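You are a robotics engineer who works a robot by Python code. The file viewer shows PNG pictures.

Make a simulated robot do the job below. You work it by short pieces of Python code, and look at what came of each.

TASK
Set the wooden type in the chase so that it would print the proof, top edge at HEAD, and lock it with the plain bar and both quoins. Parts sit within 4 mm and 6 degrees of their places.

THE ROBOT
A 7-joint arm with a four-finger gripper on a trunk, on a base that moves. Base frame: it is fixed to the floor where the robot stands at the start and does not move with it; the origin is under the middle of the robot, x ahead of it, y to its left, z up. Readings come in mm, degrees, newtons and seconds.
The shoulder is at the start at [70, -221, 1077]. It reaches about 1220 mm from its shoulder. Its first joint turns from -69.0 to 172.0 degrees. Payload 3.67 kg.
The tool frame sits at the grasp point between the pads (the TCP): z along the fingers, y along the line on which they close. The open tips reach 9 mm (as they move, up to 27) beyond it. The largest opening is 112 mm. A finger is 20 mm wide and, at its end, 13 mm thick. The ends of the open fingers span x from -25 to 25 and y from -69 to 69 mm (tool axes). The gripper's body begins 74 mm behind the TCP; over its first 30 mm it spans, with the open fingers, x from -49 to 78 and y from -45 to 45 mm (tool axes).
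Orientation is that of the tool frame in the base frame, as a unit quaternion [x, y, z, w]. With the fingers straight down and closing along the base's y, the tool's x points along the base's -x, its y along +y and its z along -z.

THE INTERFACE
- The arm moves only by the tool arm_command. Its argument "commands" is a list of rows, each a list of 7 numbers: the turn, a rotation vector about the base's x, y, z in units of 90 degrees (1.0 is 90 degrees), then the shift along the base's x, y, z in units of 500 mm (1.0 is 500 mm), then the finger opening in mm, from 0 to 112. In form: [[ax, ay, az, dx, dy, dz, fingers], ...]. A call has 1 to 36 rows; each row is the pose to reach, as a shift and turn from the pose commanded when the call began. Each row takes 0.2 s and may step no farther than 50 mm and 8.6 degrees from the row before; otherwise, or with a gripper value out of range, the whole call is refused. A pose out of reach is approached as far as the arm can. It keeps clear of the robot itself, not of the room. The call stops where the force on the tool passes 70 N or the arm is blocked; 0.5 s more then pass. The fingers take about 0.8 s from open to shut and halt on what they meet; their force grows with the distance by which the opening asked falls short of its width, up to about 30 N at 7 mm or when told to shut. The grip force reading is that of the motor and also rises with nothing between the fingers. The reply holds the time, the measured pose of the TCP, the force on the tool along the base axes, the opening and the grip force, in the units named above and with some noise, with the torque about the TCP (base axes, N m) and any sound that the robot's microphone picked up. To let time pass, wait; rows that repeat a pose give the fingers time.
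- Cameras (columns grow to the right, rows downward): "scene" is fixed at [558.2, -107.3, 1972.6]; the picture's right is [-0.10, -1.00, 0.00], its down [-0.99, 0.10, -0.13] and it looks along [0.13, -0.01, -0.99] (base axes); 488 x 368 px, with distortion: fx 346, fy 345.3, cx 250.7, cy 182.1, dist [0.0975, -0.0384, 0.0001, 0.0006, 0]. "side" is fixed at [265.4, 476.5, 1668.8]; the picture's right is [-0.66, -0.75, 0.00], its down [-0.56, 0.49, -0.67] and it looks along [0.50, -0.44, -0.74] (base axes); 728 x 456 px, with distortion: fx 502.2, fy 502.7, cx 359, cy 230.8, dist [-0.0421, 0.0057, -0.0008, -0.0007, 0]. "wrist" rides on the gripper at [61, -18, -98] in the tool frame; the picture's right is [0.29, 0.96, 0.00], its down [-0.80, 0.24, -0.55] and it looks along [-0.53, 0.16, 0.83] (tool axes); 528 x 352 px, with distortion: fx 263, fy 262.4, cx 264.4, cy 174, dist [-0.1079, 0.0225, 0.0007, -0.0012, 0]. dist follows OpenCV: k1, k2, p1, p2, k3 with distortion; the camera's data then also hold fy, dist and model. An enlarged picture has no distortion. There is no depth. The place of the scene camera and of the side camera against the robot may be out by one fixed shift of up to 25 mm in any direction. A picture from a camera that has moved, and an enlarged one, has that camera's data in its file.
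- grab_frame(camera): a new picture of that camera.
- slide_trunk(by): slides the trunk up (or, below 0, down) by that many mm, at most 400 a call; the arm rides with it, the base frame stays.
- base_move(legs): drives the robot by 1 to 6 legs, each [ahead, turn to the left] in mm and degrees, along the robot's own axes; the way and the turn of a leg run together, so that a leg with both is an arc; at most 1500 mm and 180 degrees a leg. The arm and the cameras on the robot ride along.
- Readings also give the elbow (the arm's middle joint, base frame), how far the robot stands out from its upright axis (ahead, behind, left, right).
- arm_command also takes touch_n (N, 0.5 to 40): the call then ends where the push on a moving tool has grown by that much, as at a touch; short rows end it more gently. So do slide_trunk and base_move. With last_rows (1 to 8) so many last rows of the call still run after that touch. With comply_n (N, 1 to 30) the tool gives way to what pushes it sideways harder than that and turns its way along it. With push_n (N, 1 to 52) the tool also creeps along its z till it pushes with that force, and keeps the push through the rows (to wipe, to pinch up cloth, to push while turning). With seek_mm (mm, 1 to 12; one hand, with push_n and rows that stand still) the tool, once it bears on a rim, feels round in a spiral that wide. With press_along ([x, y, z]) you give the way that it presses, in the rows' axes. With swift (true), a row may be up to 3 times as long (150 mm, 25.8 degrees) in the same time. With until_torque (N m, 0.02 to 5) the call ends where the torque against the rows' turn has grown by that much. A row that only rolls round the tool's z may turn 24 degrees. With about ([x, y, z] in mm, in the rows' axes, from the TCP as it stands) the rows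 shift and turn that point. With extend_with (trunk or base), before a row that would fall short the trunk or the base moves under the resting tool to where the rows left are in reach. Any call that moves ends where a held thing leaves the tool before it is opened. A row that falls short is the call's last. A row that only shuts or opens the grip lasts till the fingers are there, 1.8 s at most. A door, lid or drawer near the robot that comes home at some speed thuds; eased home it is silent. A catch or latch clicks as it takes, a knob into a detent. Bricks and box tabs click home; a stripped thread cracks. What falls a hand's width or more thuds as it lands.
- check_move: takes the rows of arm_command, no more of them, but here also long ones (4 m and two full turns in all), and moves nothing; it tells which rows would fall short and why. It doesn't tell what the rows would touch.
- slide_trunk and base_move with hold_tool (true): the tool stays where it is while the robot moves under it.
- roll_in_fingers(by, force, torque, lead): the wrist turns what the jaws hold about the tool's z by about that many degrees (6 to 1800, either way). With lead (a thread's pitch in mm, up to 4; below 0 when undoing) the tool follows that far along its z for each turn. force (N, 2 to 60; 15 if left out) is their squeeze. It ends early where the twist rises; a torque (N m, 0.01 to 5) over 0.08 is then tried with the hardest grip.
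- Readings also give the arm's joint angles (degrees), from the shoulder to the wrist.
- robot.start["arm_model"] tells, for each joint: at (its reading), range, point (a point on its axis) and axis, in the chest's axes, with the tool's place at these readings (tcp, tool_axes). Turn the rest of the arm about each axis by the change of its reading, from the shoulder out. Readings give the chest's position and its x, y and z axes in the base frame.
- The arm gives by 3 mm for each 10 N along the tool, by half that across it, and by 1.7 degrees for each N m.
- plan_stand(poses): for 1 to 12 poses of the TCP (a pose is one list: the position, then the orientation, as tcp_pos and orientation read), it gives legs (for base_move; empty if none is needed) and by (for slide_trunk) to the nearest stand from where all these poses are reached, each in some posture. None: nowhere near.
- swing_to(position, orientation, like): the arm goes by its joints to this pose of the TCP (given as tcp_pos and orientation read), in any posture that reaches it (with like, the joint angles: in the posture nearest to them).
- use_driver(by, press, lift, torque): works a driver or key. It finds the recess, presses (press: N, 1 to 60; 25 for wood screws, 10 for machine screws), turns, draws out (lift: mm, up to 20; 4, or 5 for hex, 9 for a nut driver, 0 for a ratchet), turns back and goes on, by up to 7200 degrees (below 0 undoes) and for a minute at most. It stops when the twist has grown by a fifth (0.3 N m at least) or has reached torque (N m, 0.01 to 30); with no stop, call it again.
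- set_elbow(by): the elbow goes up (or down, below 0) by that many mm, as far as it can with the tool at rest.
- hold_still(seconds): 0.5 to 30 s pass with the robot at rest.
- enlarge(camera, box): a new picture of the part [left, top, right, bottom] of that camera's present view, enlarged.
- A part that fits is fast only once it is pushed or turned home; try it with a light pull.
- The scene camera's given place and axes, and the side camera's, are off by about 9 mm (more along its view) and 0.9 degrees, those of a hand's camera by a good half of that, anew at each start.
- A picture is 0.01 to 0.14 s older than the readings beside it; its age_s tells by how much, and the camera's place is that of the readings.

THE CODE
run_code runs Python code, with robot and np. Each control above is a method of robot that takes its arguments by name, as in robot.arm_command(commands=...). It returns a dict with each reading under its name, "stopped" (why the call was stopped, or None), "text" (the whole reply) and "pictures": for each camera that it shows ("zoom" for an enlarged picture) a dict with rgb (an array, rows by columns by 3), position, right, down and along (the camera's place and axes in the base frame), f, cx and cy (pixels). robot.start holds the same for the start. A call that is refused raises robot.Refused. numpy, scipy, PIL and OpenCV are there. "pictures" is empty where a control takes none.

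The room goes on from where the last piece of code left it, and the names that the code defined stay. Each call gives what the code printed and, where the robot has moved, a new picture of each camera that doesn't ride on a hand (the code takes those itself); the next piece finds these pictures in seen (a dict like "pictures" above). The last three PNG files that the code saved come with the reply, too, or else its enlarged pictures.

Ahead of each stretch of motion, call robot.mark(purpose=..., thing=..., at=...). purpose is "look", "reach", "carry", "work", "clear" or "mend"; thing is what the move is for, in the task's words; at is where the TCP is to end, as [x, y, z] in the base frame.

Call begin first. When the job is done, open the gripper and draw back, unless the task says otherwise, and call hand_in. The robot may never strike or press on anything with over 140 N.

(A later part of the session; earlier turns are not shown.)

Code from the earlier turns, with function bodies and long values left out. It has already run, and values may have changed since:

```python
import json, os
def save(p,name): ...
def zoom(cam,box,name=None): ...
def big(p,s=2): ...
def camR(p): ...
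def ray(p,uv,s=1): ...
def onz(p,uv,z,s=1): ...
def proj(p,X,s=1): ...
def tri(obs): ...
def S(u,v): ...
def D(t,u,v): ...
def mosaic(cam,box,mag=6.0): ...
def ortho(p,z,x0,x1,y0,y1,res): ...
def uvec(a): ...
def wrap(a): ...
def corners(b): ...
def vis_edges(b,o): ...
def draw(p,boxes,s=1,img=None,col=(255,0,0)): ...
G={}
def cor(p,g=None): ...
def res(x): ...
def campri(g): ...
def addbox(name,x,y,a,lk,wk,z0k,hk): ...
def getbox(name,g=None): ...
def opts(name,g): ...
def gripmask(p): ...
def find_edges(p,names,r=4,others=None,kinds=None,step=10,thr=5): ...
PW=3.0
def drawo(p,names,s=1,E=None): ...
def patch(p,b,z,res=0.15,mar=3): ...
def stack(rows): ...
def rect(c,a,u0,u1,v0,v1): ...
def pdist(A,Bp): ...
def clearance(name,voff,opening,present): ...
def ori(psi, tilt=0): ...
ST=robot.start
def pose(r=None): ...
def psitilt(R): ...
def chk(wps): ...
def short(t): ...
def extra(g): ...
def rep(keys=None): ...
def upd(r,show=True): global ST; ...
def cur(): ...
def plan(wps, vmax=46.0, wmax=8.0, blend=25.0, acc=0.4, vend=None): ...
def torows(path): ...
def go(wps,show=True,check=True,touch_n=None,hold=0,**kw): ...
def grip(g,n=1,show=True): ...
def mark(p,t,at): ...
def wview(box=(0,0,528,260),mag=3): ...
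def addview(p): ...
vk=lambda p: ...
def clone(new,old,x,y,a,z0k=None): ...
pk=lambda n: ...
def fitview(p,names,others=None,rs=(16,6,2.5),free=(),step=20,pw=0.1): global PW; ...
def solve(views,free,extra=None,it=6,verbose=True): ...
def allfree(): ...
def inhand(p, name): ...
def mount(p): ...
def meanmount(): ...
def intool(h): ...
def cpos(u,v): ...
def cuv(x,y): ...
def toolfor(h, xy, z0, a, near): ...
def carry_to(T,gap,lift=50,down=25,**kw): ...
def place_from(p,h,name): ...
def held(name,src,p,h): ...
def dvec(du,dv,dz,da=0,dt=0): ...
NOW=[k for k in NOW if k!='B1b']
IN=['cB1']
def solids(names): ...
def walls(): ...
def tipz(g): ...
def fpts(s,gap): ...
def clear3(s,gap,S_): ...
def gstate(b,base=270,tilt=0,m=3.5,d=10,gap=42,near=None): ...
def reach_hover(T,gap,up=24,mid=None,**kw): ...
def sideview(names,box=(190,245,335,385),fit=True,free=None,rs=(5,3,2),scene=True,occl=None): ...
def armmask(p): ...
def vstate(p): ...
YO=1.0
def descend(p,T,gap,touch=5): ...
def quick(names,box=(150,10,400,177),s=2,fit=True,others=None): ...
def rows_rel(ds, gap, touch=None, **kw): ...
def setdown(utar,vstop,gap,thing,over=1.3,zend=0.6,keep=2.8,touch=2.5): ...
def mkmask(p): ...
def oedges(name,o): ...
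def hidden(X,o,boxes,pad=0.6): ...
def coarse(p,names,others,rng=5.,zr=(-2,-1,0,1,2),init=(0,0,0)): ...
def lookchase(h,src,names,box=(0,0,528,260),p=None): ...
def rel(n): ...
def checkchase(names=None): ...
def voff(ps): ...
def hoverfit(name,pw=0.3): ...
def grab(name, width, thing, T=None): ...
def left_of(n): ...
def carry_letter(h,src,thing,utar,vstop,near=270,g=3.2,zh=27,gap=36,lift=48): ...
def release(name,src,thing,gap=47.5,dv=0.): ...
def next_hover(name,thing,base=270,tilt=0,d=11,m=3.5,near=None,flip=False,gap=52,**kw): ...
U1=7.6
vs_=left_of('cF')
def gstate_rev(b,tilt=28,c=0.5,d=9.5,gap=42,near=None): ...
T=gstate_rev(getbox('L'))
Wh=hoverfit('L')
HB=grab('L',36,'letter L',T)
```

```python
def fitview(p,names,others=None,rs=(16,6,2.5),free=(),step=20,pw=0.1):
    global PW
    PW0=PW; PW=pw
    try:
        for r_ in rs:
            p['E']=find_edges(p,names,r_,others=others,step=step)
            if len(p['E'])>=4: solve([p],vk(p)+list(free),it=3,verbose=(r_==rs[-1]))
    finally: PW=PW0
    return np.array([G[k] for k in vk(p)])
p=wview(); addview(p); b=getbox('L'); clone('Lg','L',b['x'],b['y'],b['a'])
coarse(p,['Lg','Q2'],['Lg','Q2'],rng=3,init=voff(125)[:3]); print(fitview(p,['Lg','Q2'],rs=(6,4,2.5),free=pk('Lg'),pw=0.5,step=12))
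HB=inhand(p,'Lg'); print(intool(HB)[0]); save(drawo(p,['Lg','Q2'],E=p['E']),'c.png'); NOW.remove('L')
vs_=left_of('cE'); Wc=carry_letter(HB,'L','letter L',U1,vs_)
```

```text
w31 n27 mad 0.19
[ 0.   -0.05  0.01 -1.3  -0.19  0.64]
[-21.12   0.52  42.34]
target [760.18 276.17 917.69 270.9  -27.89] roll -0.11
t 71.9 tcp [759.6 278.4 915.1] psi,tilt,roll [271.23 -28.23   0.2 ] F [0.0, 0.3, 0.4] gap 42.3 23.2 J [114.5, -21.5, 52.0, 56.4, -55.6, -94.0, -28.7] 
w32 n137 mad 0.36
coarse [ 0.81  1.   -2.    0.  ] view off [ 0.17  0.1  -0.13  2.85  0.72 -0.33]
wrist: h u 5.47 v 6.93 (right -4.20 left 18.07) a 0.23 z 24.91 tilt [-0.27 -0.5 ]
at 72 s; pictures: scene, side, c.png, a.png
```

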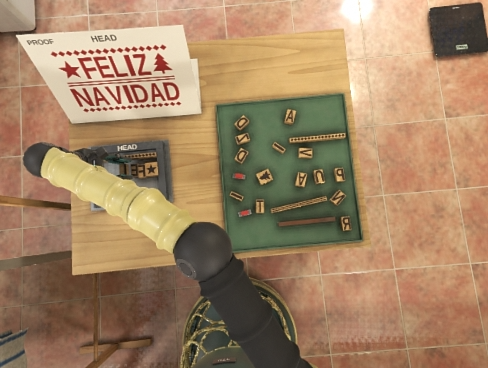

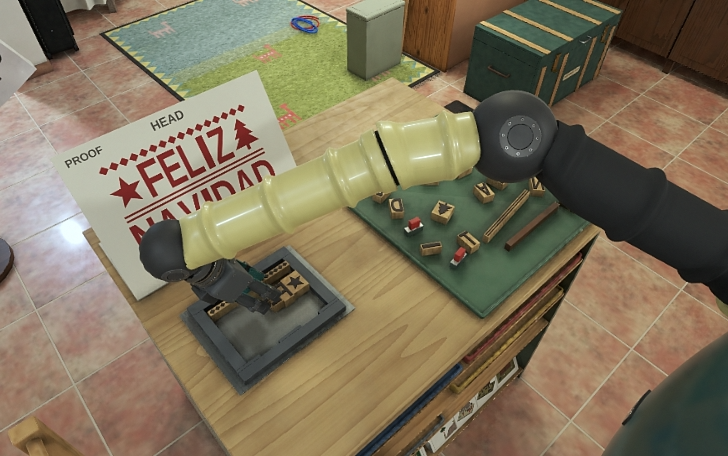

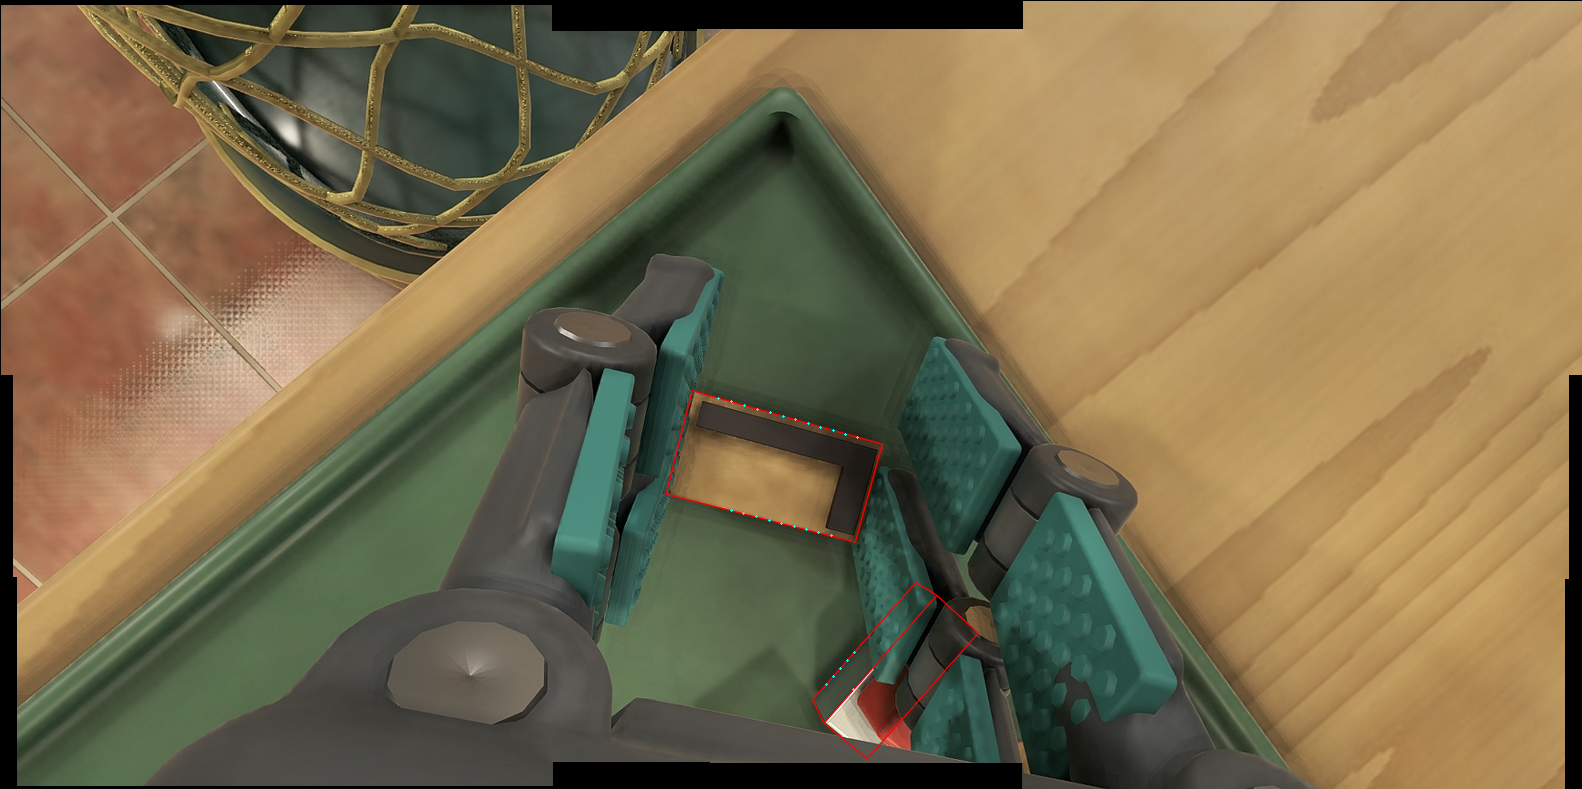

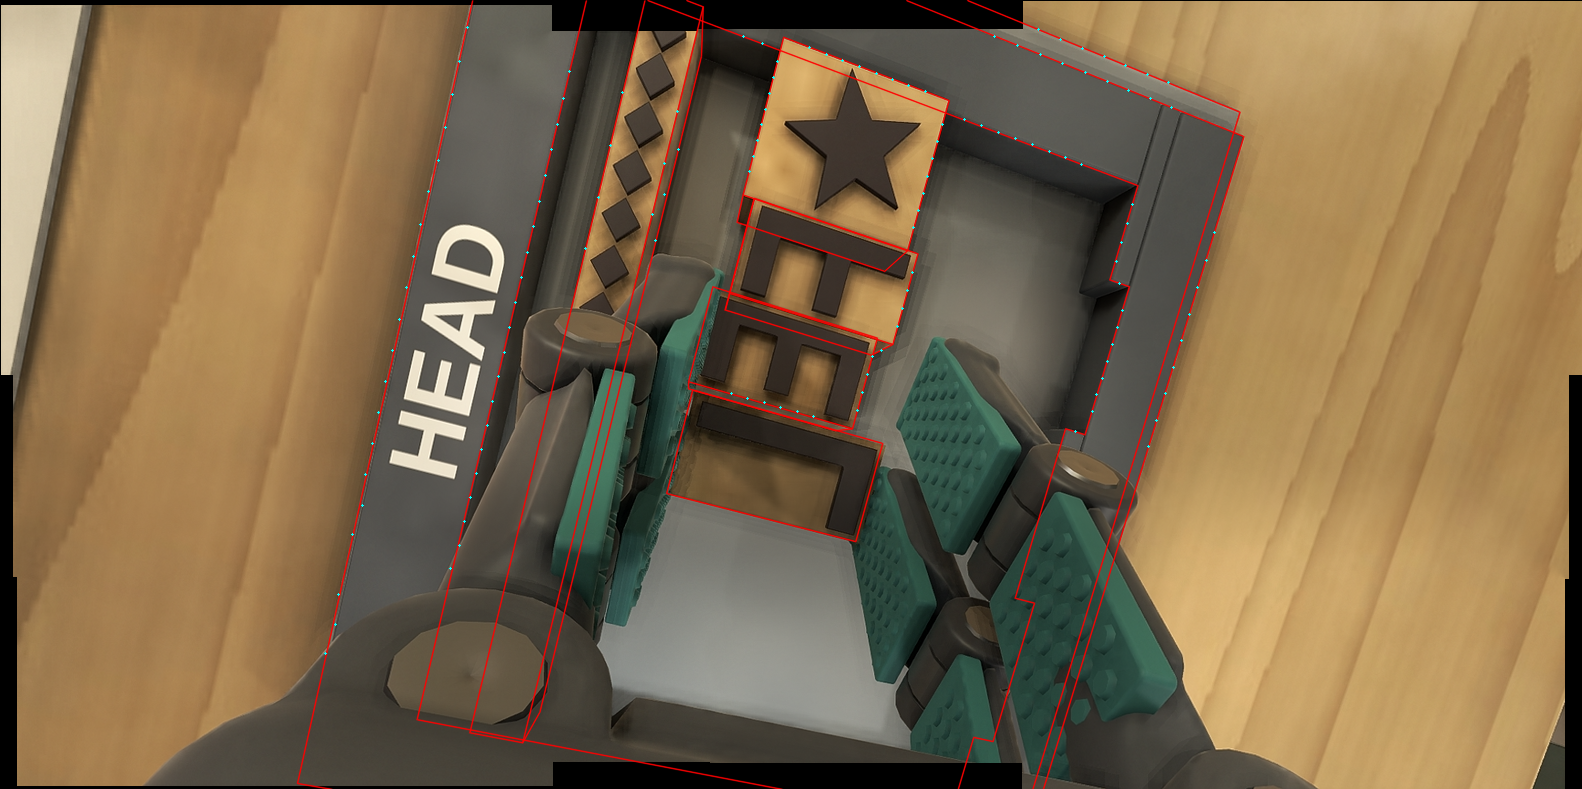

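```python
setdown(U1,vs_,36,'letter L',zend=-0.8,touch=4,over=1.0)
Wc=lookchase(HB,'L',['C']+IN)
```

```text
du 2.1 gap 3.6 z 24.9 da -0.2
t 74.5 tcp [762.9 273.5 890.3] psi,tilt,roll [271.25 -27.99   0.27] F [0.0, 2.0, -1.1] gap 42.3 23.5 J [113.1, -21.5, 50.6, 56.9, -55.7, -92.0, -28.4] STOP: stopped in row 9: the force on the tool changed by as much as was asked; the commanded pose now lies on the row's line, as far along as the tool got
w33 n113 mad 0.47
coarse [ 0.78 -0.5  -0.5   1.  ] view off [-0.01  0.14  0.05  1.33  1.2   0.44]
wrist: h u 8.71 v 2.76 (right -8.37 left 13.89) a 0.06 z -0.41 tilt [-0.23  0.  ]
at 74 s; pictures: scene, side, a.png
```

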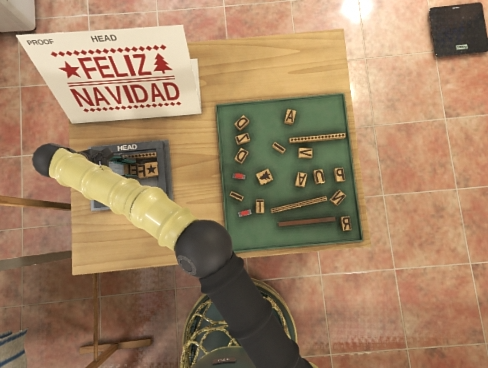

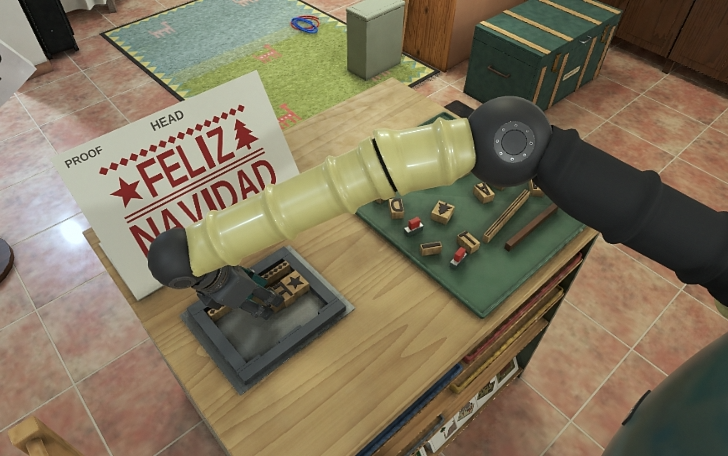

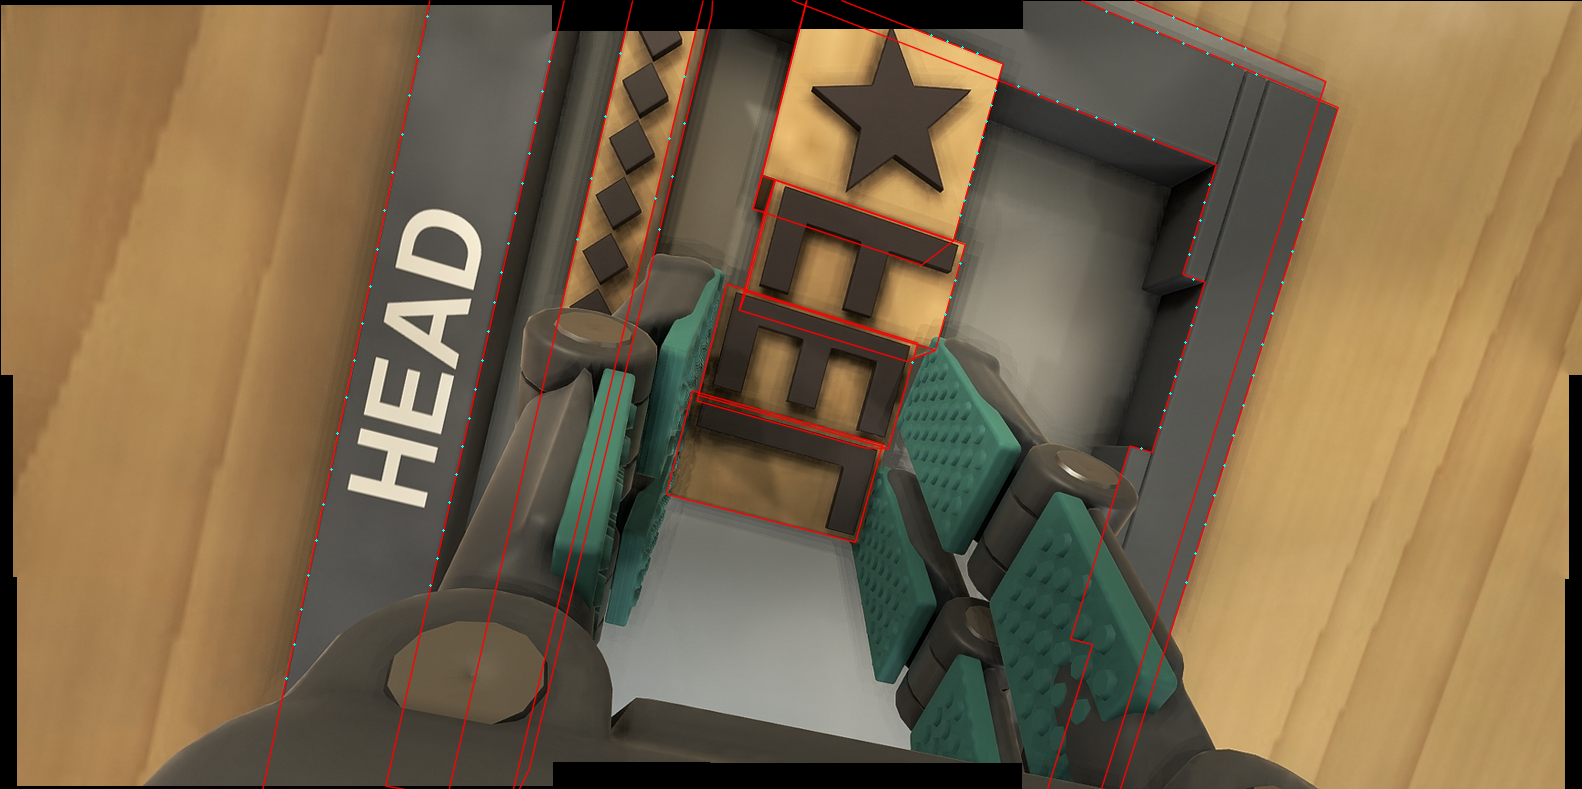

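```python
release('cL','L','letter L')
T,Wh=next_hover('I1','letter I',m=2.8); vs=checkchase()
```

```text
t 75.1 tcp [763.3 273.3 890.3] psi,tilt,roll [271.25 -27.99   0.27] F [0.9, -0.2, 0.3] gap 47.2 0.1 J [113.1, -21.5, 50.5, 56.8, -55.7, -92.0, -28.5]  ('mean force', [-0.23, 0.54, -0.22])
grasp [ 780.53 -202.34  880.15  319.35    0.  ] [('V', 30.5), ('B2', 31.3)]
t 78.4 tcp [ 778.3 -205.4  905.1] psi,tilt,roll [319.29  -0.07  -0.15] F [0.0, 0.6, 0.4] gap 52.4 0.0 J [120.8, 38.3, 51.5, 98.5, -67.9, -69.7, -91.3] 
w34 n291 mad 0.36
coarse [ 0.76 -0.5   1.    0.  ] view off [ 0.08  0.17 -0.06  1.51  4.76  0.54] points on I1 26
si35 n159 mad 0.20; sc36 n100 mad 0.26
cB1 u 52.44 v -0.88 (right -90.77 left 89.00) a 0.11 z 0.00
cstar u 5.78 v -72.28 (right -90.81 left -53.74) a -0.04 z 0.00
cF u 3.03 v -42.30 (right -53.81 left -30.80) a -0.03 z 0.00
cE u 7.26 v -19.46 (right -31.13 left -7.80) a 0.22 z 0.00
cL u 8.25 v 3.36 (right -7.78 left 14.49) a 0.18 z 0.00
at 78 s; pictures: scene, side, a.png, b.png
```

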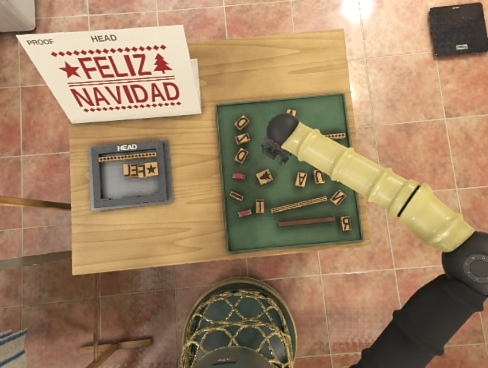

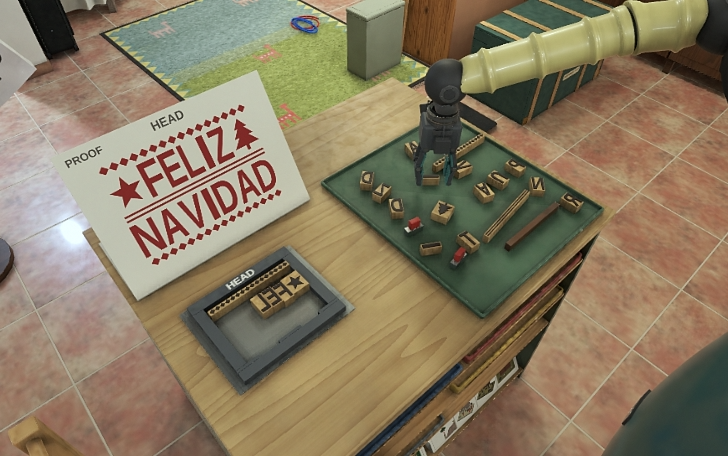

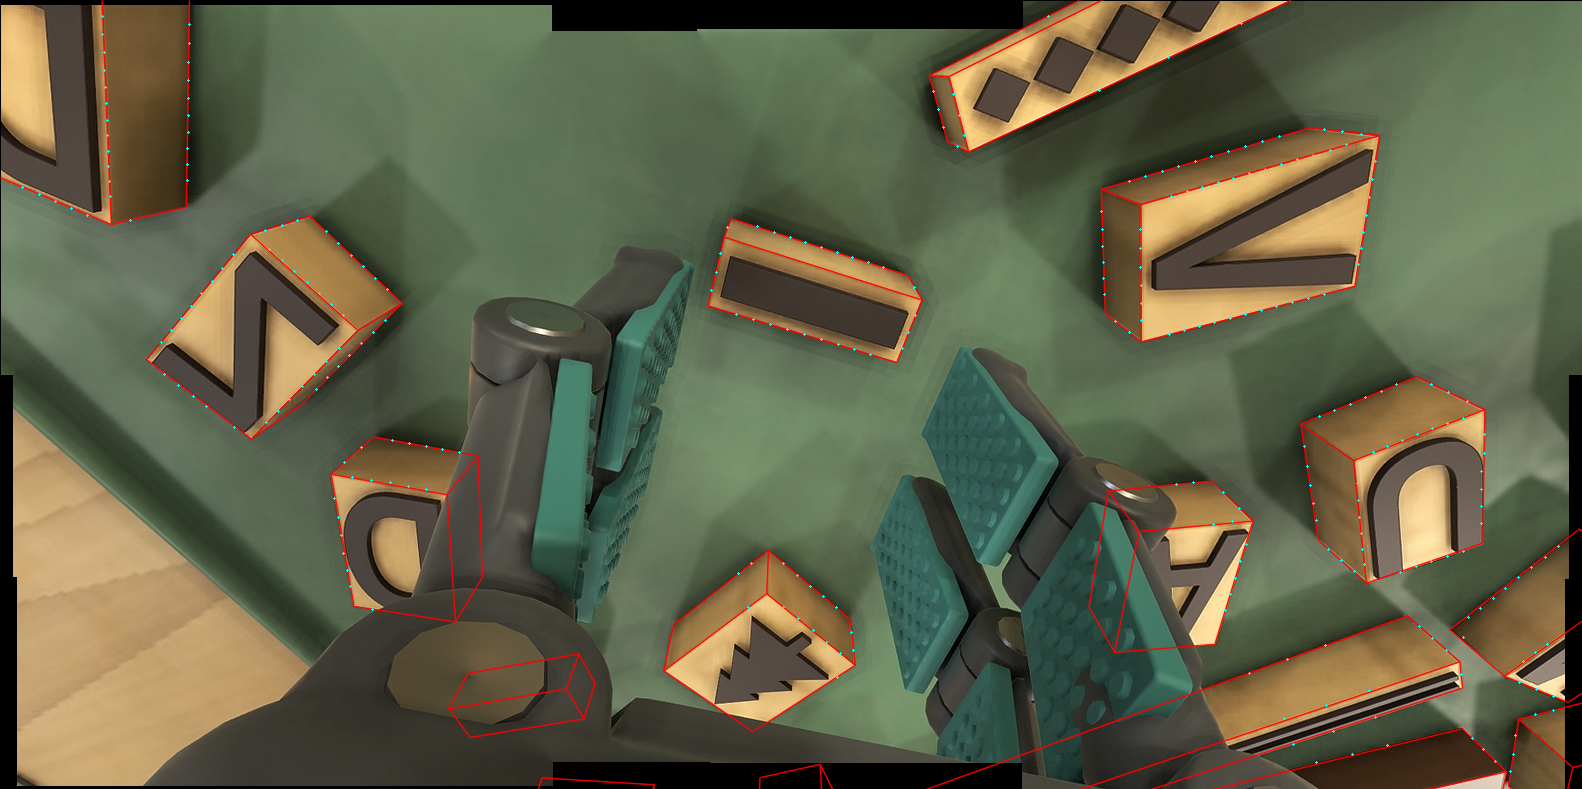

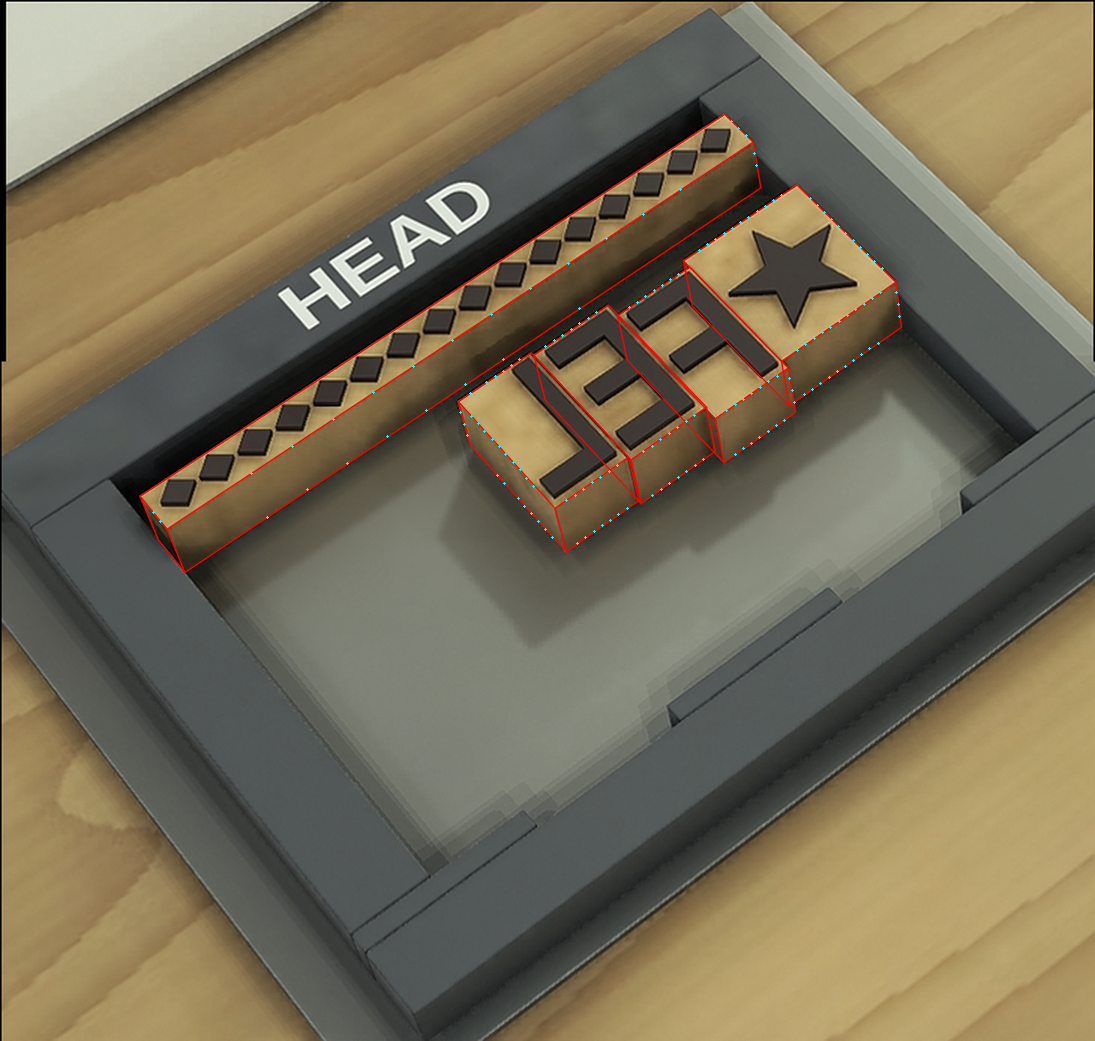

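```python
print(ST['elbow'])
mark('reach','letter I',T); descend(Wh,T,52); HB=grab('I1',36,'letter I',T)
vs_=left_of('cL'); Wc=carry_letter(HB,'I1','letter I',U1,vs_)
```

```text
[449.4, -524.5, 1277.5]
delta [  0.65   1.63 -24.75  -0.03   0.18]
t 80.2 tcp [ 778.  -205.4  880.2] psi,tilt,roll [319.29  -0.07  -0.15] F [-0.6, 1.0, 0.7] gap 52.4 0.1 J [119.5, 37.9, 50.4, 98.7, -68.9, -67.6, -90.9] 
w37 n166 mad 0.26
before closing: points 33 off [-0.69 -0.96 -0.59  0.07 -0.29]
t 81.0 tcp [ 778.8 -204.1  879.6] psi,tilt,roll [318.89   0.01  -0.36] F [-0.1, 0.9, 0.1] gap 42.7 23.8 J [119.5, 37.9, 50.3, 98.8, -68.8, -67.6, -90.3]  ('mean force', [-0.33, 0.3, -0.16])
w38 n139 mad 0.27
w38 n166 mad 0.32
moved [-1.31 -0.75  0.13] in tool [20.48  1.1  35.39]
target [760.49 313.85 905.72 270.17  -0.18] roll -0.31
t 84.5 tcp [759.6 314.1 904.2] psi,tilt,roll [270.32  -0.16   0.32] F [0.3, 0.1, 0.8] gap 42.7 23.1 J [115.2, -12.2, 56.9, 66.8, -49.2, -69.2, -26.8] 
w39 n114 mad 0.49
coarse [ 0.85  0.5  -0.5   1.  ] view off [0.2  0.21 0.1  2.33 1.76 0.93]
wrist: h u 5.99 v 23.78 (right 16.72 left 30.84) a 0.08 z 25.41 tilt [-0.43 -0.12]
at 84 s; pictures: scene, side, c.png, a.png
```

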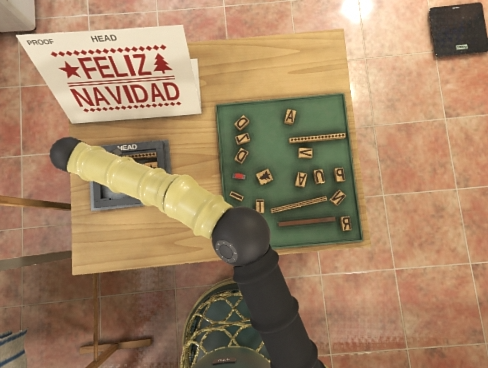

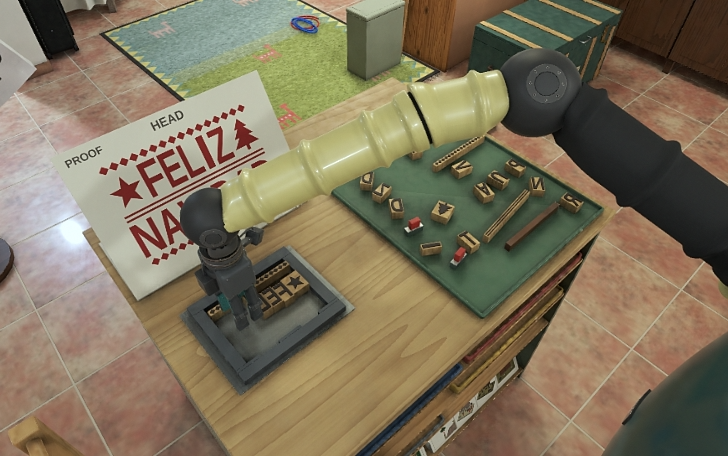

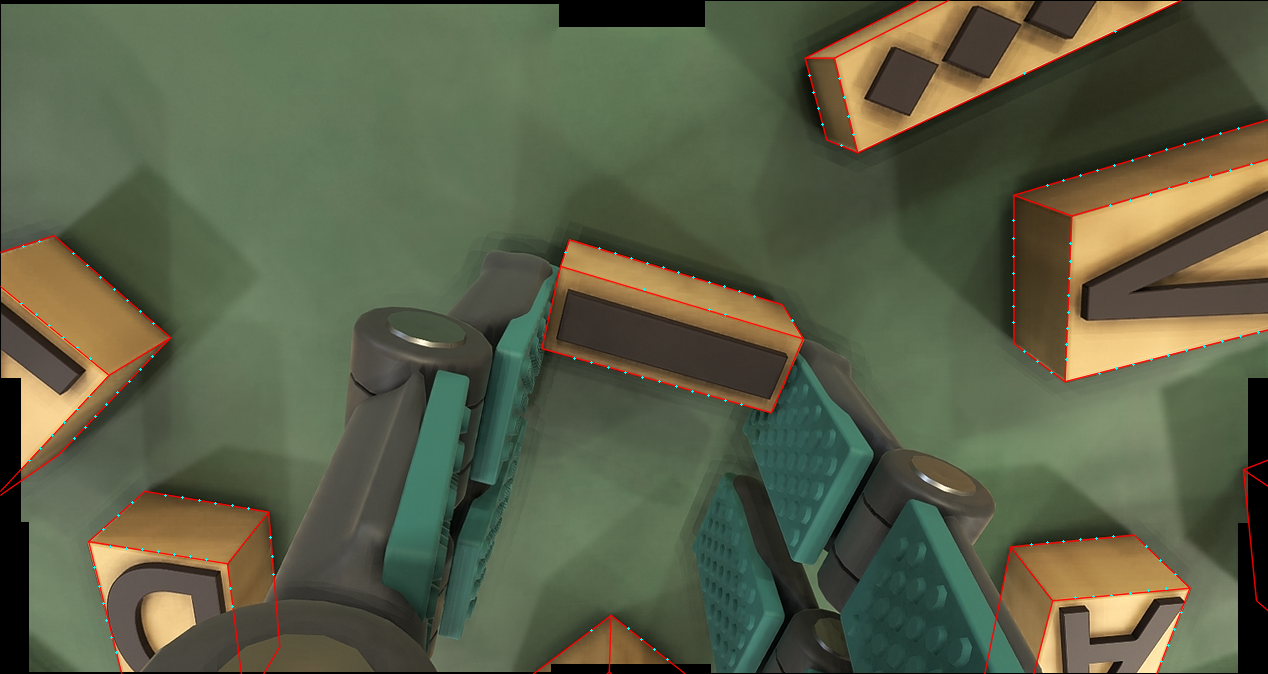

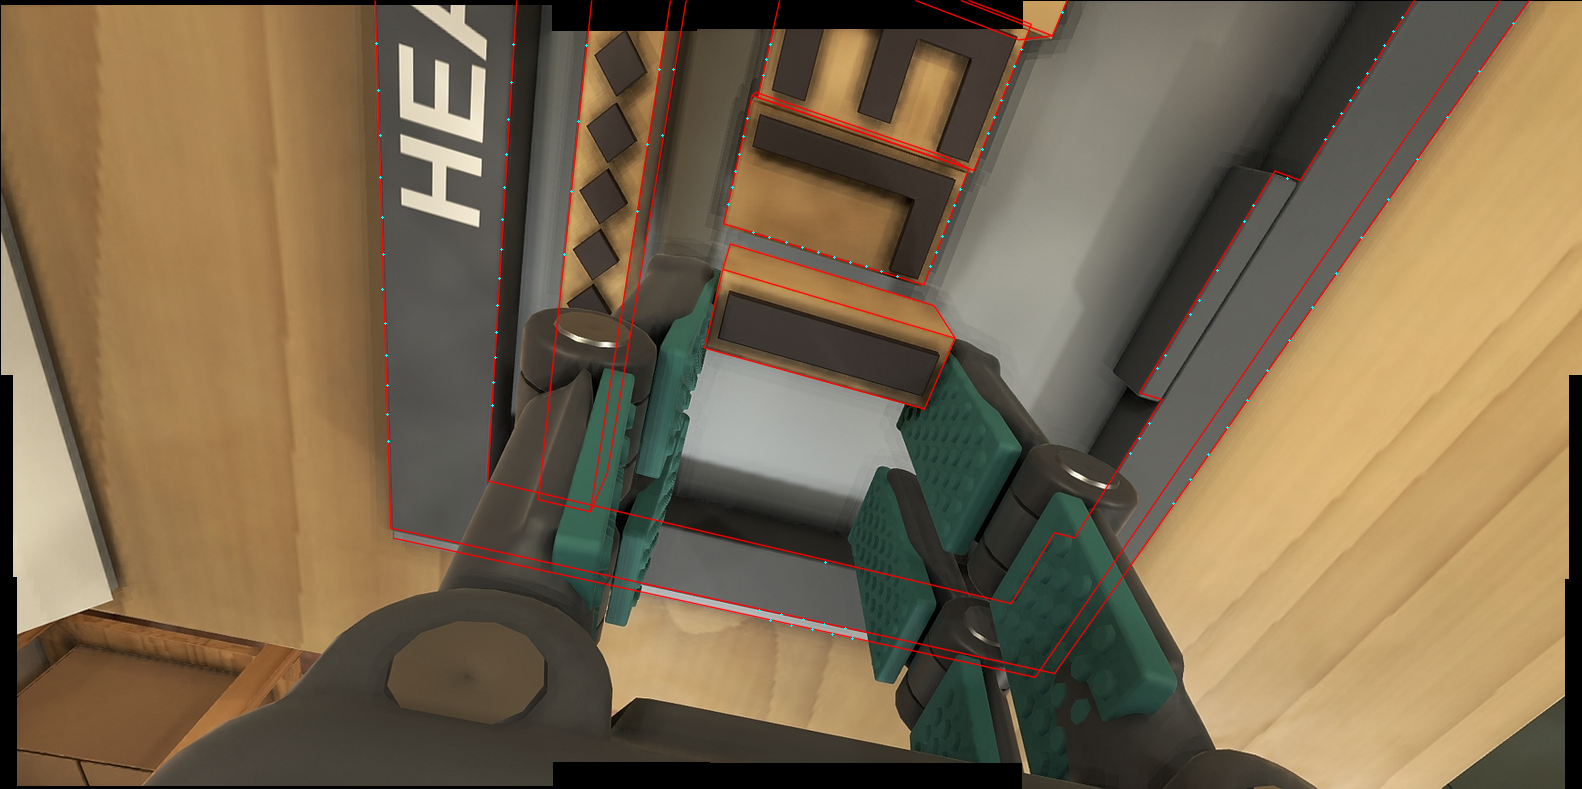

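```python
def seated(vstop,tol=0.9):
    b=getbox('h'); u,v=cuv(b['x'],b['y']); g=v-b['w']/2-vstop; z=b['z0']-G['zin']
    if abs(g)>tol or z>3: raise RuntimeError('gap %.2f z %.2f'%(g,z))
setdown(U1,vs_,36,'letter I',zend=-0.8,touch=4,over=1.0,keep=2.4)
Wc=lookchase(HB,'I1',['C']+IN); seated(vs_); os.replace('a.png','c.png')
release('cI1','I1','letter I')
T,Wh=next_hover('Z','letter Z',tilt=24,d=10,m=3); vs=checkchase()
```

```text
du 1.6 gap 2.2 z 25.4 da -0.1
t 86.5 tcp [760.6 312.2 879.1] psi,tilt,roll [270.32   0.     0.32] F [-0.5, 3.0, 0.8] gap 42.7 23.1 J [113.5, -12.1, 56.3, 67.1, -50.5, -67.7, -26.5] 
w40 n105 mad 0.56
coarse [ 0.86  0.   -1.5   2.  ] view off [ 0.12 -0.02  0.04  2.72  0.5   1.71]
wrist: h u 7.85 v 19.93 (right 12.86 left 26.99) a 0.11 z 0.19 tilt [-0.49  0.02]
Traceback (most recent call last):
  File "code58", line 6, in <module>
    Wc=lookchase(HB,'I1',['C']+IN); seated(vs_); os.replace('a.png','c.png')
                                    ~~~~~~^^^^^
  File "code58", line 4, in seated
    if abs(g)>tol or z>3: raise RuntimeError('gap %.2f z %.2f'%(g,z))
                          ^^^^^^^^^^^^^^^^^^^^^^^^^^^^^^^^^^^^^^^^^^^
RuntimeError: gap -1.62 z 0.19
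at 86 s; pictures: scene, side, a.png
```

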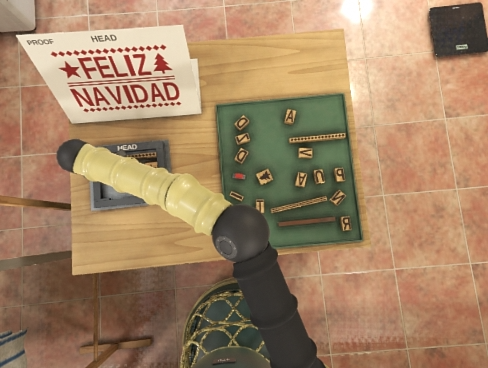

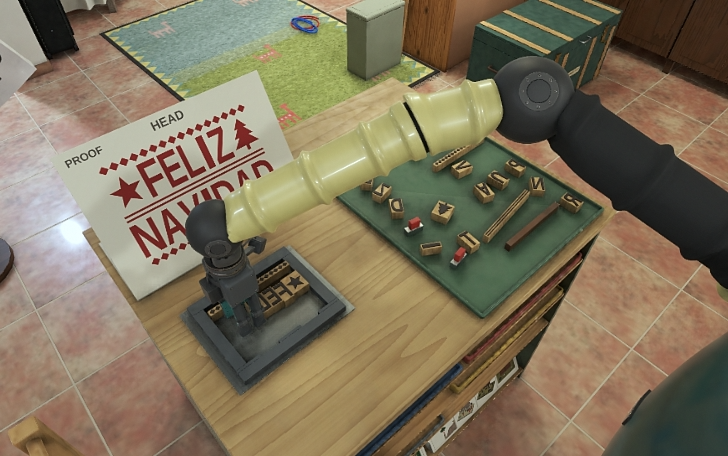

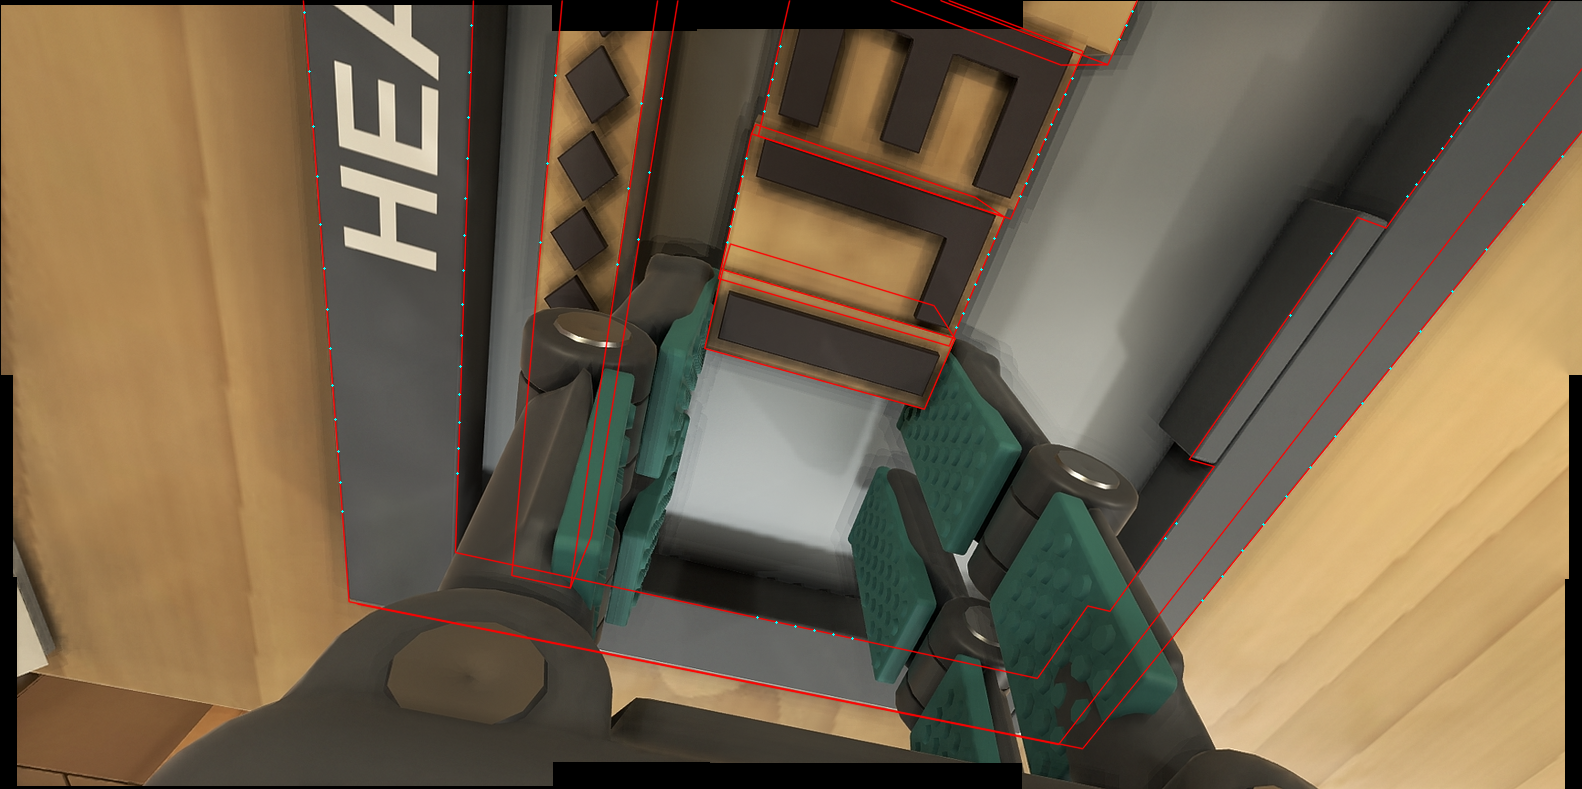

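```python
def snap_h(vstop):
    b=getbox('h'); u,v=cuv(b['x'],b['y']); G['h','x'],G['h','y']=cpos(u,vstop+b['w']/2)
snap_h(vs_); release('cI1','I1','letter I')
T,Wh=next_hover('Z','letter Z',tilt=24,d=10,m=3); vs=checkchase()
```

```text
t 87.0 tcp [762.  310.7 878.2] psi,tilt,roll [270.32   0.     0.32] F [0.1, 0.4, 0.5] gap 47.0 0.1 J [113.5, -12.0, 56.2, 67.2, -50.5, -67.6, -26.6]  ('mean force', [-0.07, 1.05, 0.26])
grasp [ 843.96 -101.06  889.03  193.43   24.  ] [('D1', 8.5), ('D2', 21.3)]
t 90.3 tcp [ 842.9 -104.   913.8] psi,tilt,roll [193.35  23.72   0.12] F [-0.1, 0.3, 1.5] gap 51.5 0.0 J [136.3, 13.1, 23.9, 101.0, -57.2, -25.9, 40.2] 
w41 n103 mad 0.34
coarse [ 0.8  0.  -0.5  1. ] view off [ 0.    0.04  0.03  0.63 -0.62  0.86] points on Z 40
si42 n177 mad 0.22; sc43 n104 mad 0.25
cB1 u 52.64 v -0.93 (right -90.81 left 88.96) a -0.02 z 0.00
cstar u 5.77 v -72.27 (right -90.81 left -53.73) a -0.01 z 0.00
cF u 2.97 v -42.31 (right -53.82 left -30.80) a 0.01 z 0.00
cE u 7.12 v -19.46 (right -31.13 left -7.80) a 0.27 z 0.00
cL u 8.11 v 3.36 (right -7.78 left 14.49) a 0.14 z 0.00
cI1 u 7.89 v 21.23 (right 14.17 left 28.29) a -0.01 z 0.00
at 90 s; pictures: scene, side, a.png, b.png
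```

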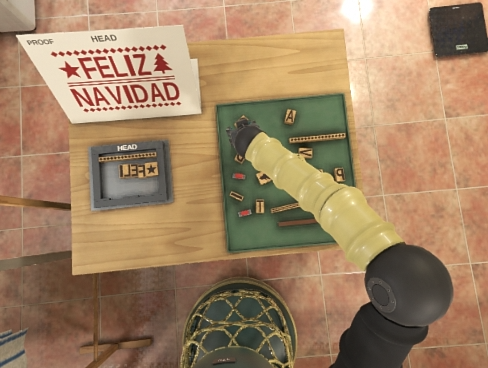

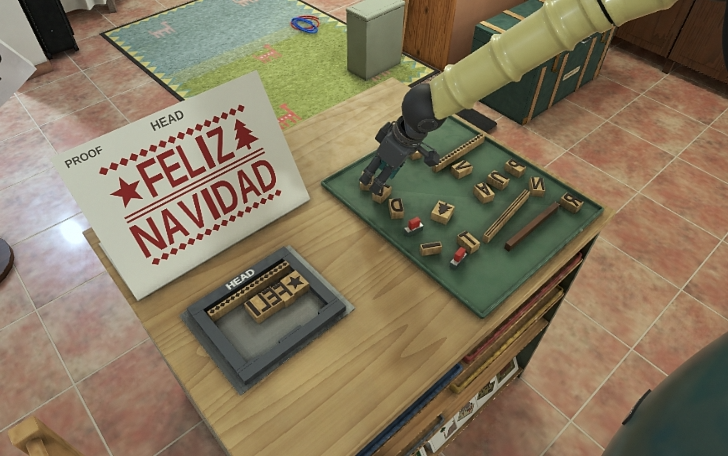

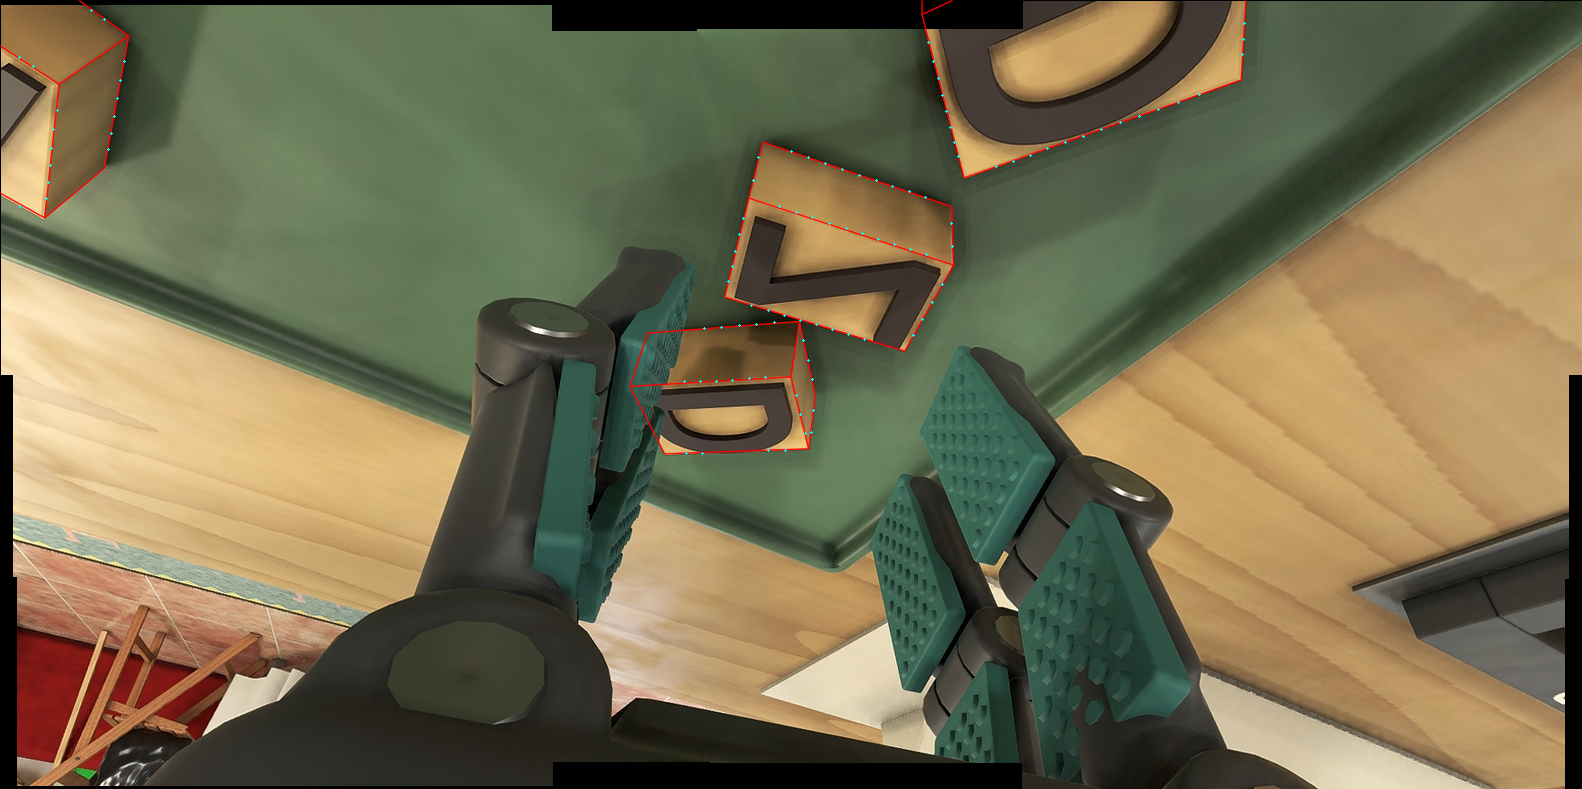

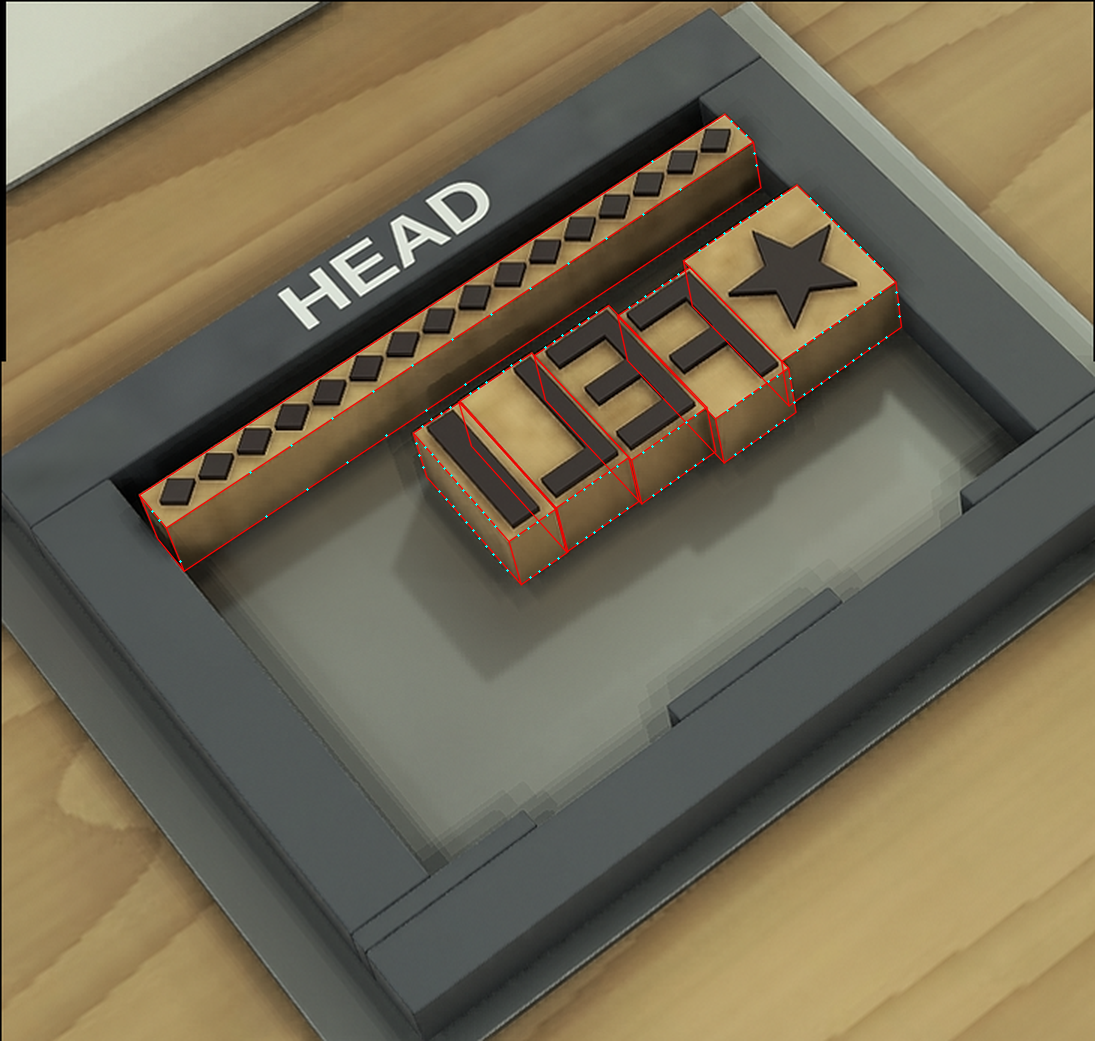

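```python
mark('reach','letter Z',T); descend(Wh,T,52); HB=grab('Z',36,'letter Z',T)
vs_=left_of('cI1'); Wc=carry_letter(HB,'Z','letter Z',U1,vs_)
```

```text
delta [  1.81   1.91 -25.05   0.02   0.34]
t 92.0 tcp [845.  -99.5 887. ] psi,tilt,roll [193.53  24.17  -0.07] F [-0.5, -0.3, 0.5] gap 51.5 0.1 J [134.9, 10.9, 22.0, 100.9, -58.2, -22.5, 42.1] 
w44 n99 mad 0.35
before closing: points 49 off [ 0.7   1.79 -0.77  0.13  0.05]
t 92.9 tcp [ 845.4 -100.1  889.5] psi,tilt,roll [193.53  24.17  -0.07] F [0.4, -0.6, 0.1] gap 42.6 22.9 J [134.9, 11.0, 22.1, 100.9, -58.1, -22.6, 42.0]  ('mean force', [0.16, -0.4, -0.02])
w45 n47 mad 0.18
w45 n86 mad 0.27
moved [0.23 1.07 0.34] in tool [25.66  1.06 37.02]
target [760.2  320.39 914.65 270.4   24.05] roll -0.04
t 96.2 tcp [758.7 320.8 915.2] psi,tilt,roll [269.98  24.42   0.08] F [-0.4, -0.5, -0.1] gap 42.6 23.6 J [110.9, -0.1, 64.9, 77.7, -51.3, -49.6, -27.3] 
w46 n17 mad 0.19
coarse [ 0.76 -0.5  -0.5   0.  ] view off [-0.05  0.06  0.03  1.91  1.19  0.6 ]
wrist: h u 5.15 v 43.06 (right 31.02 left 55.11) a -0.26 z 28.17 tilt [-0.08  0.39]
at 96 s; pictures: scene, side, c.png, a.png
```

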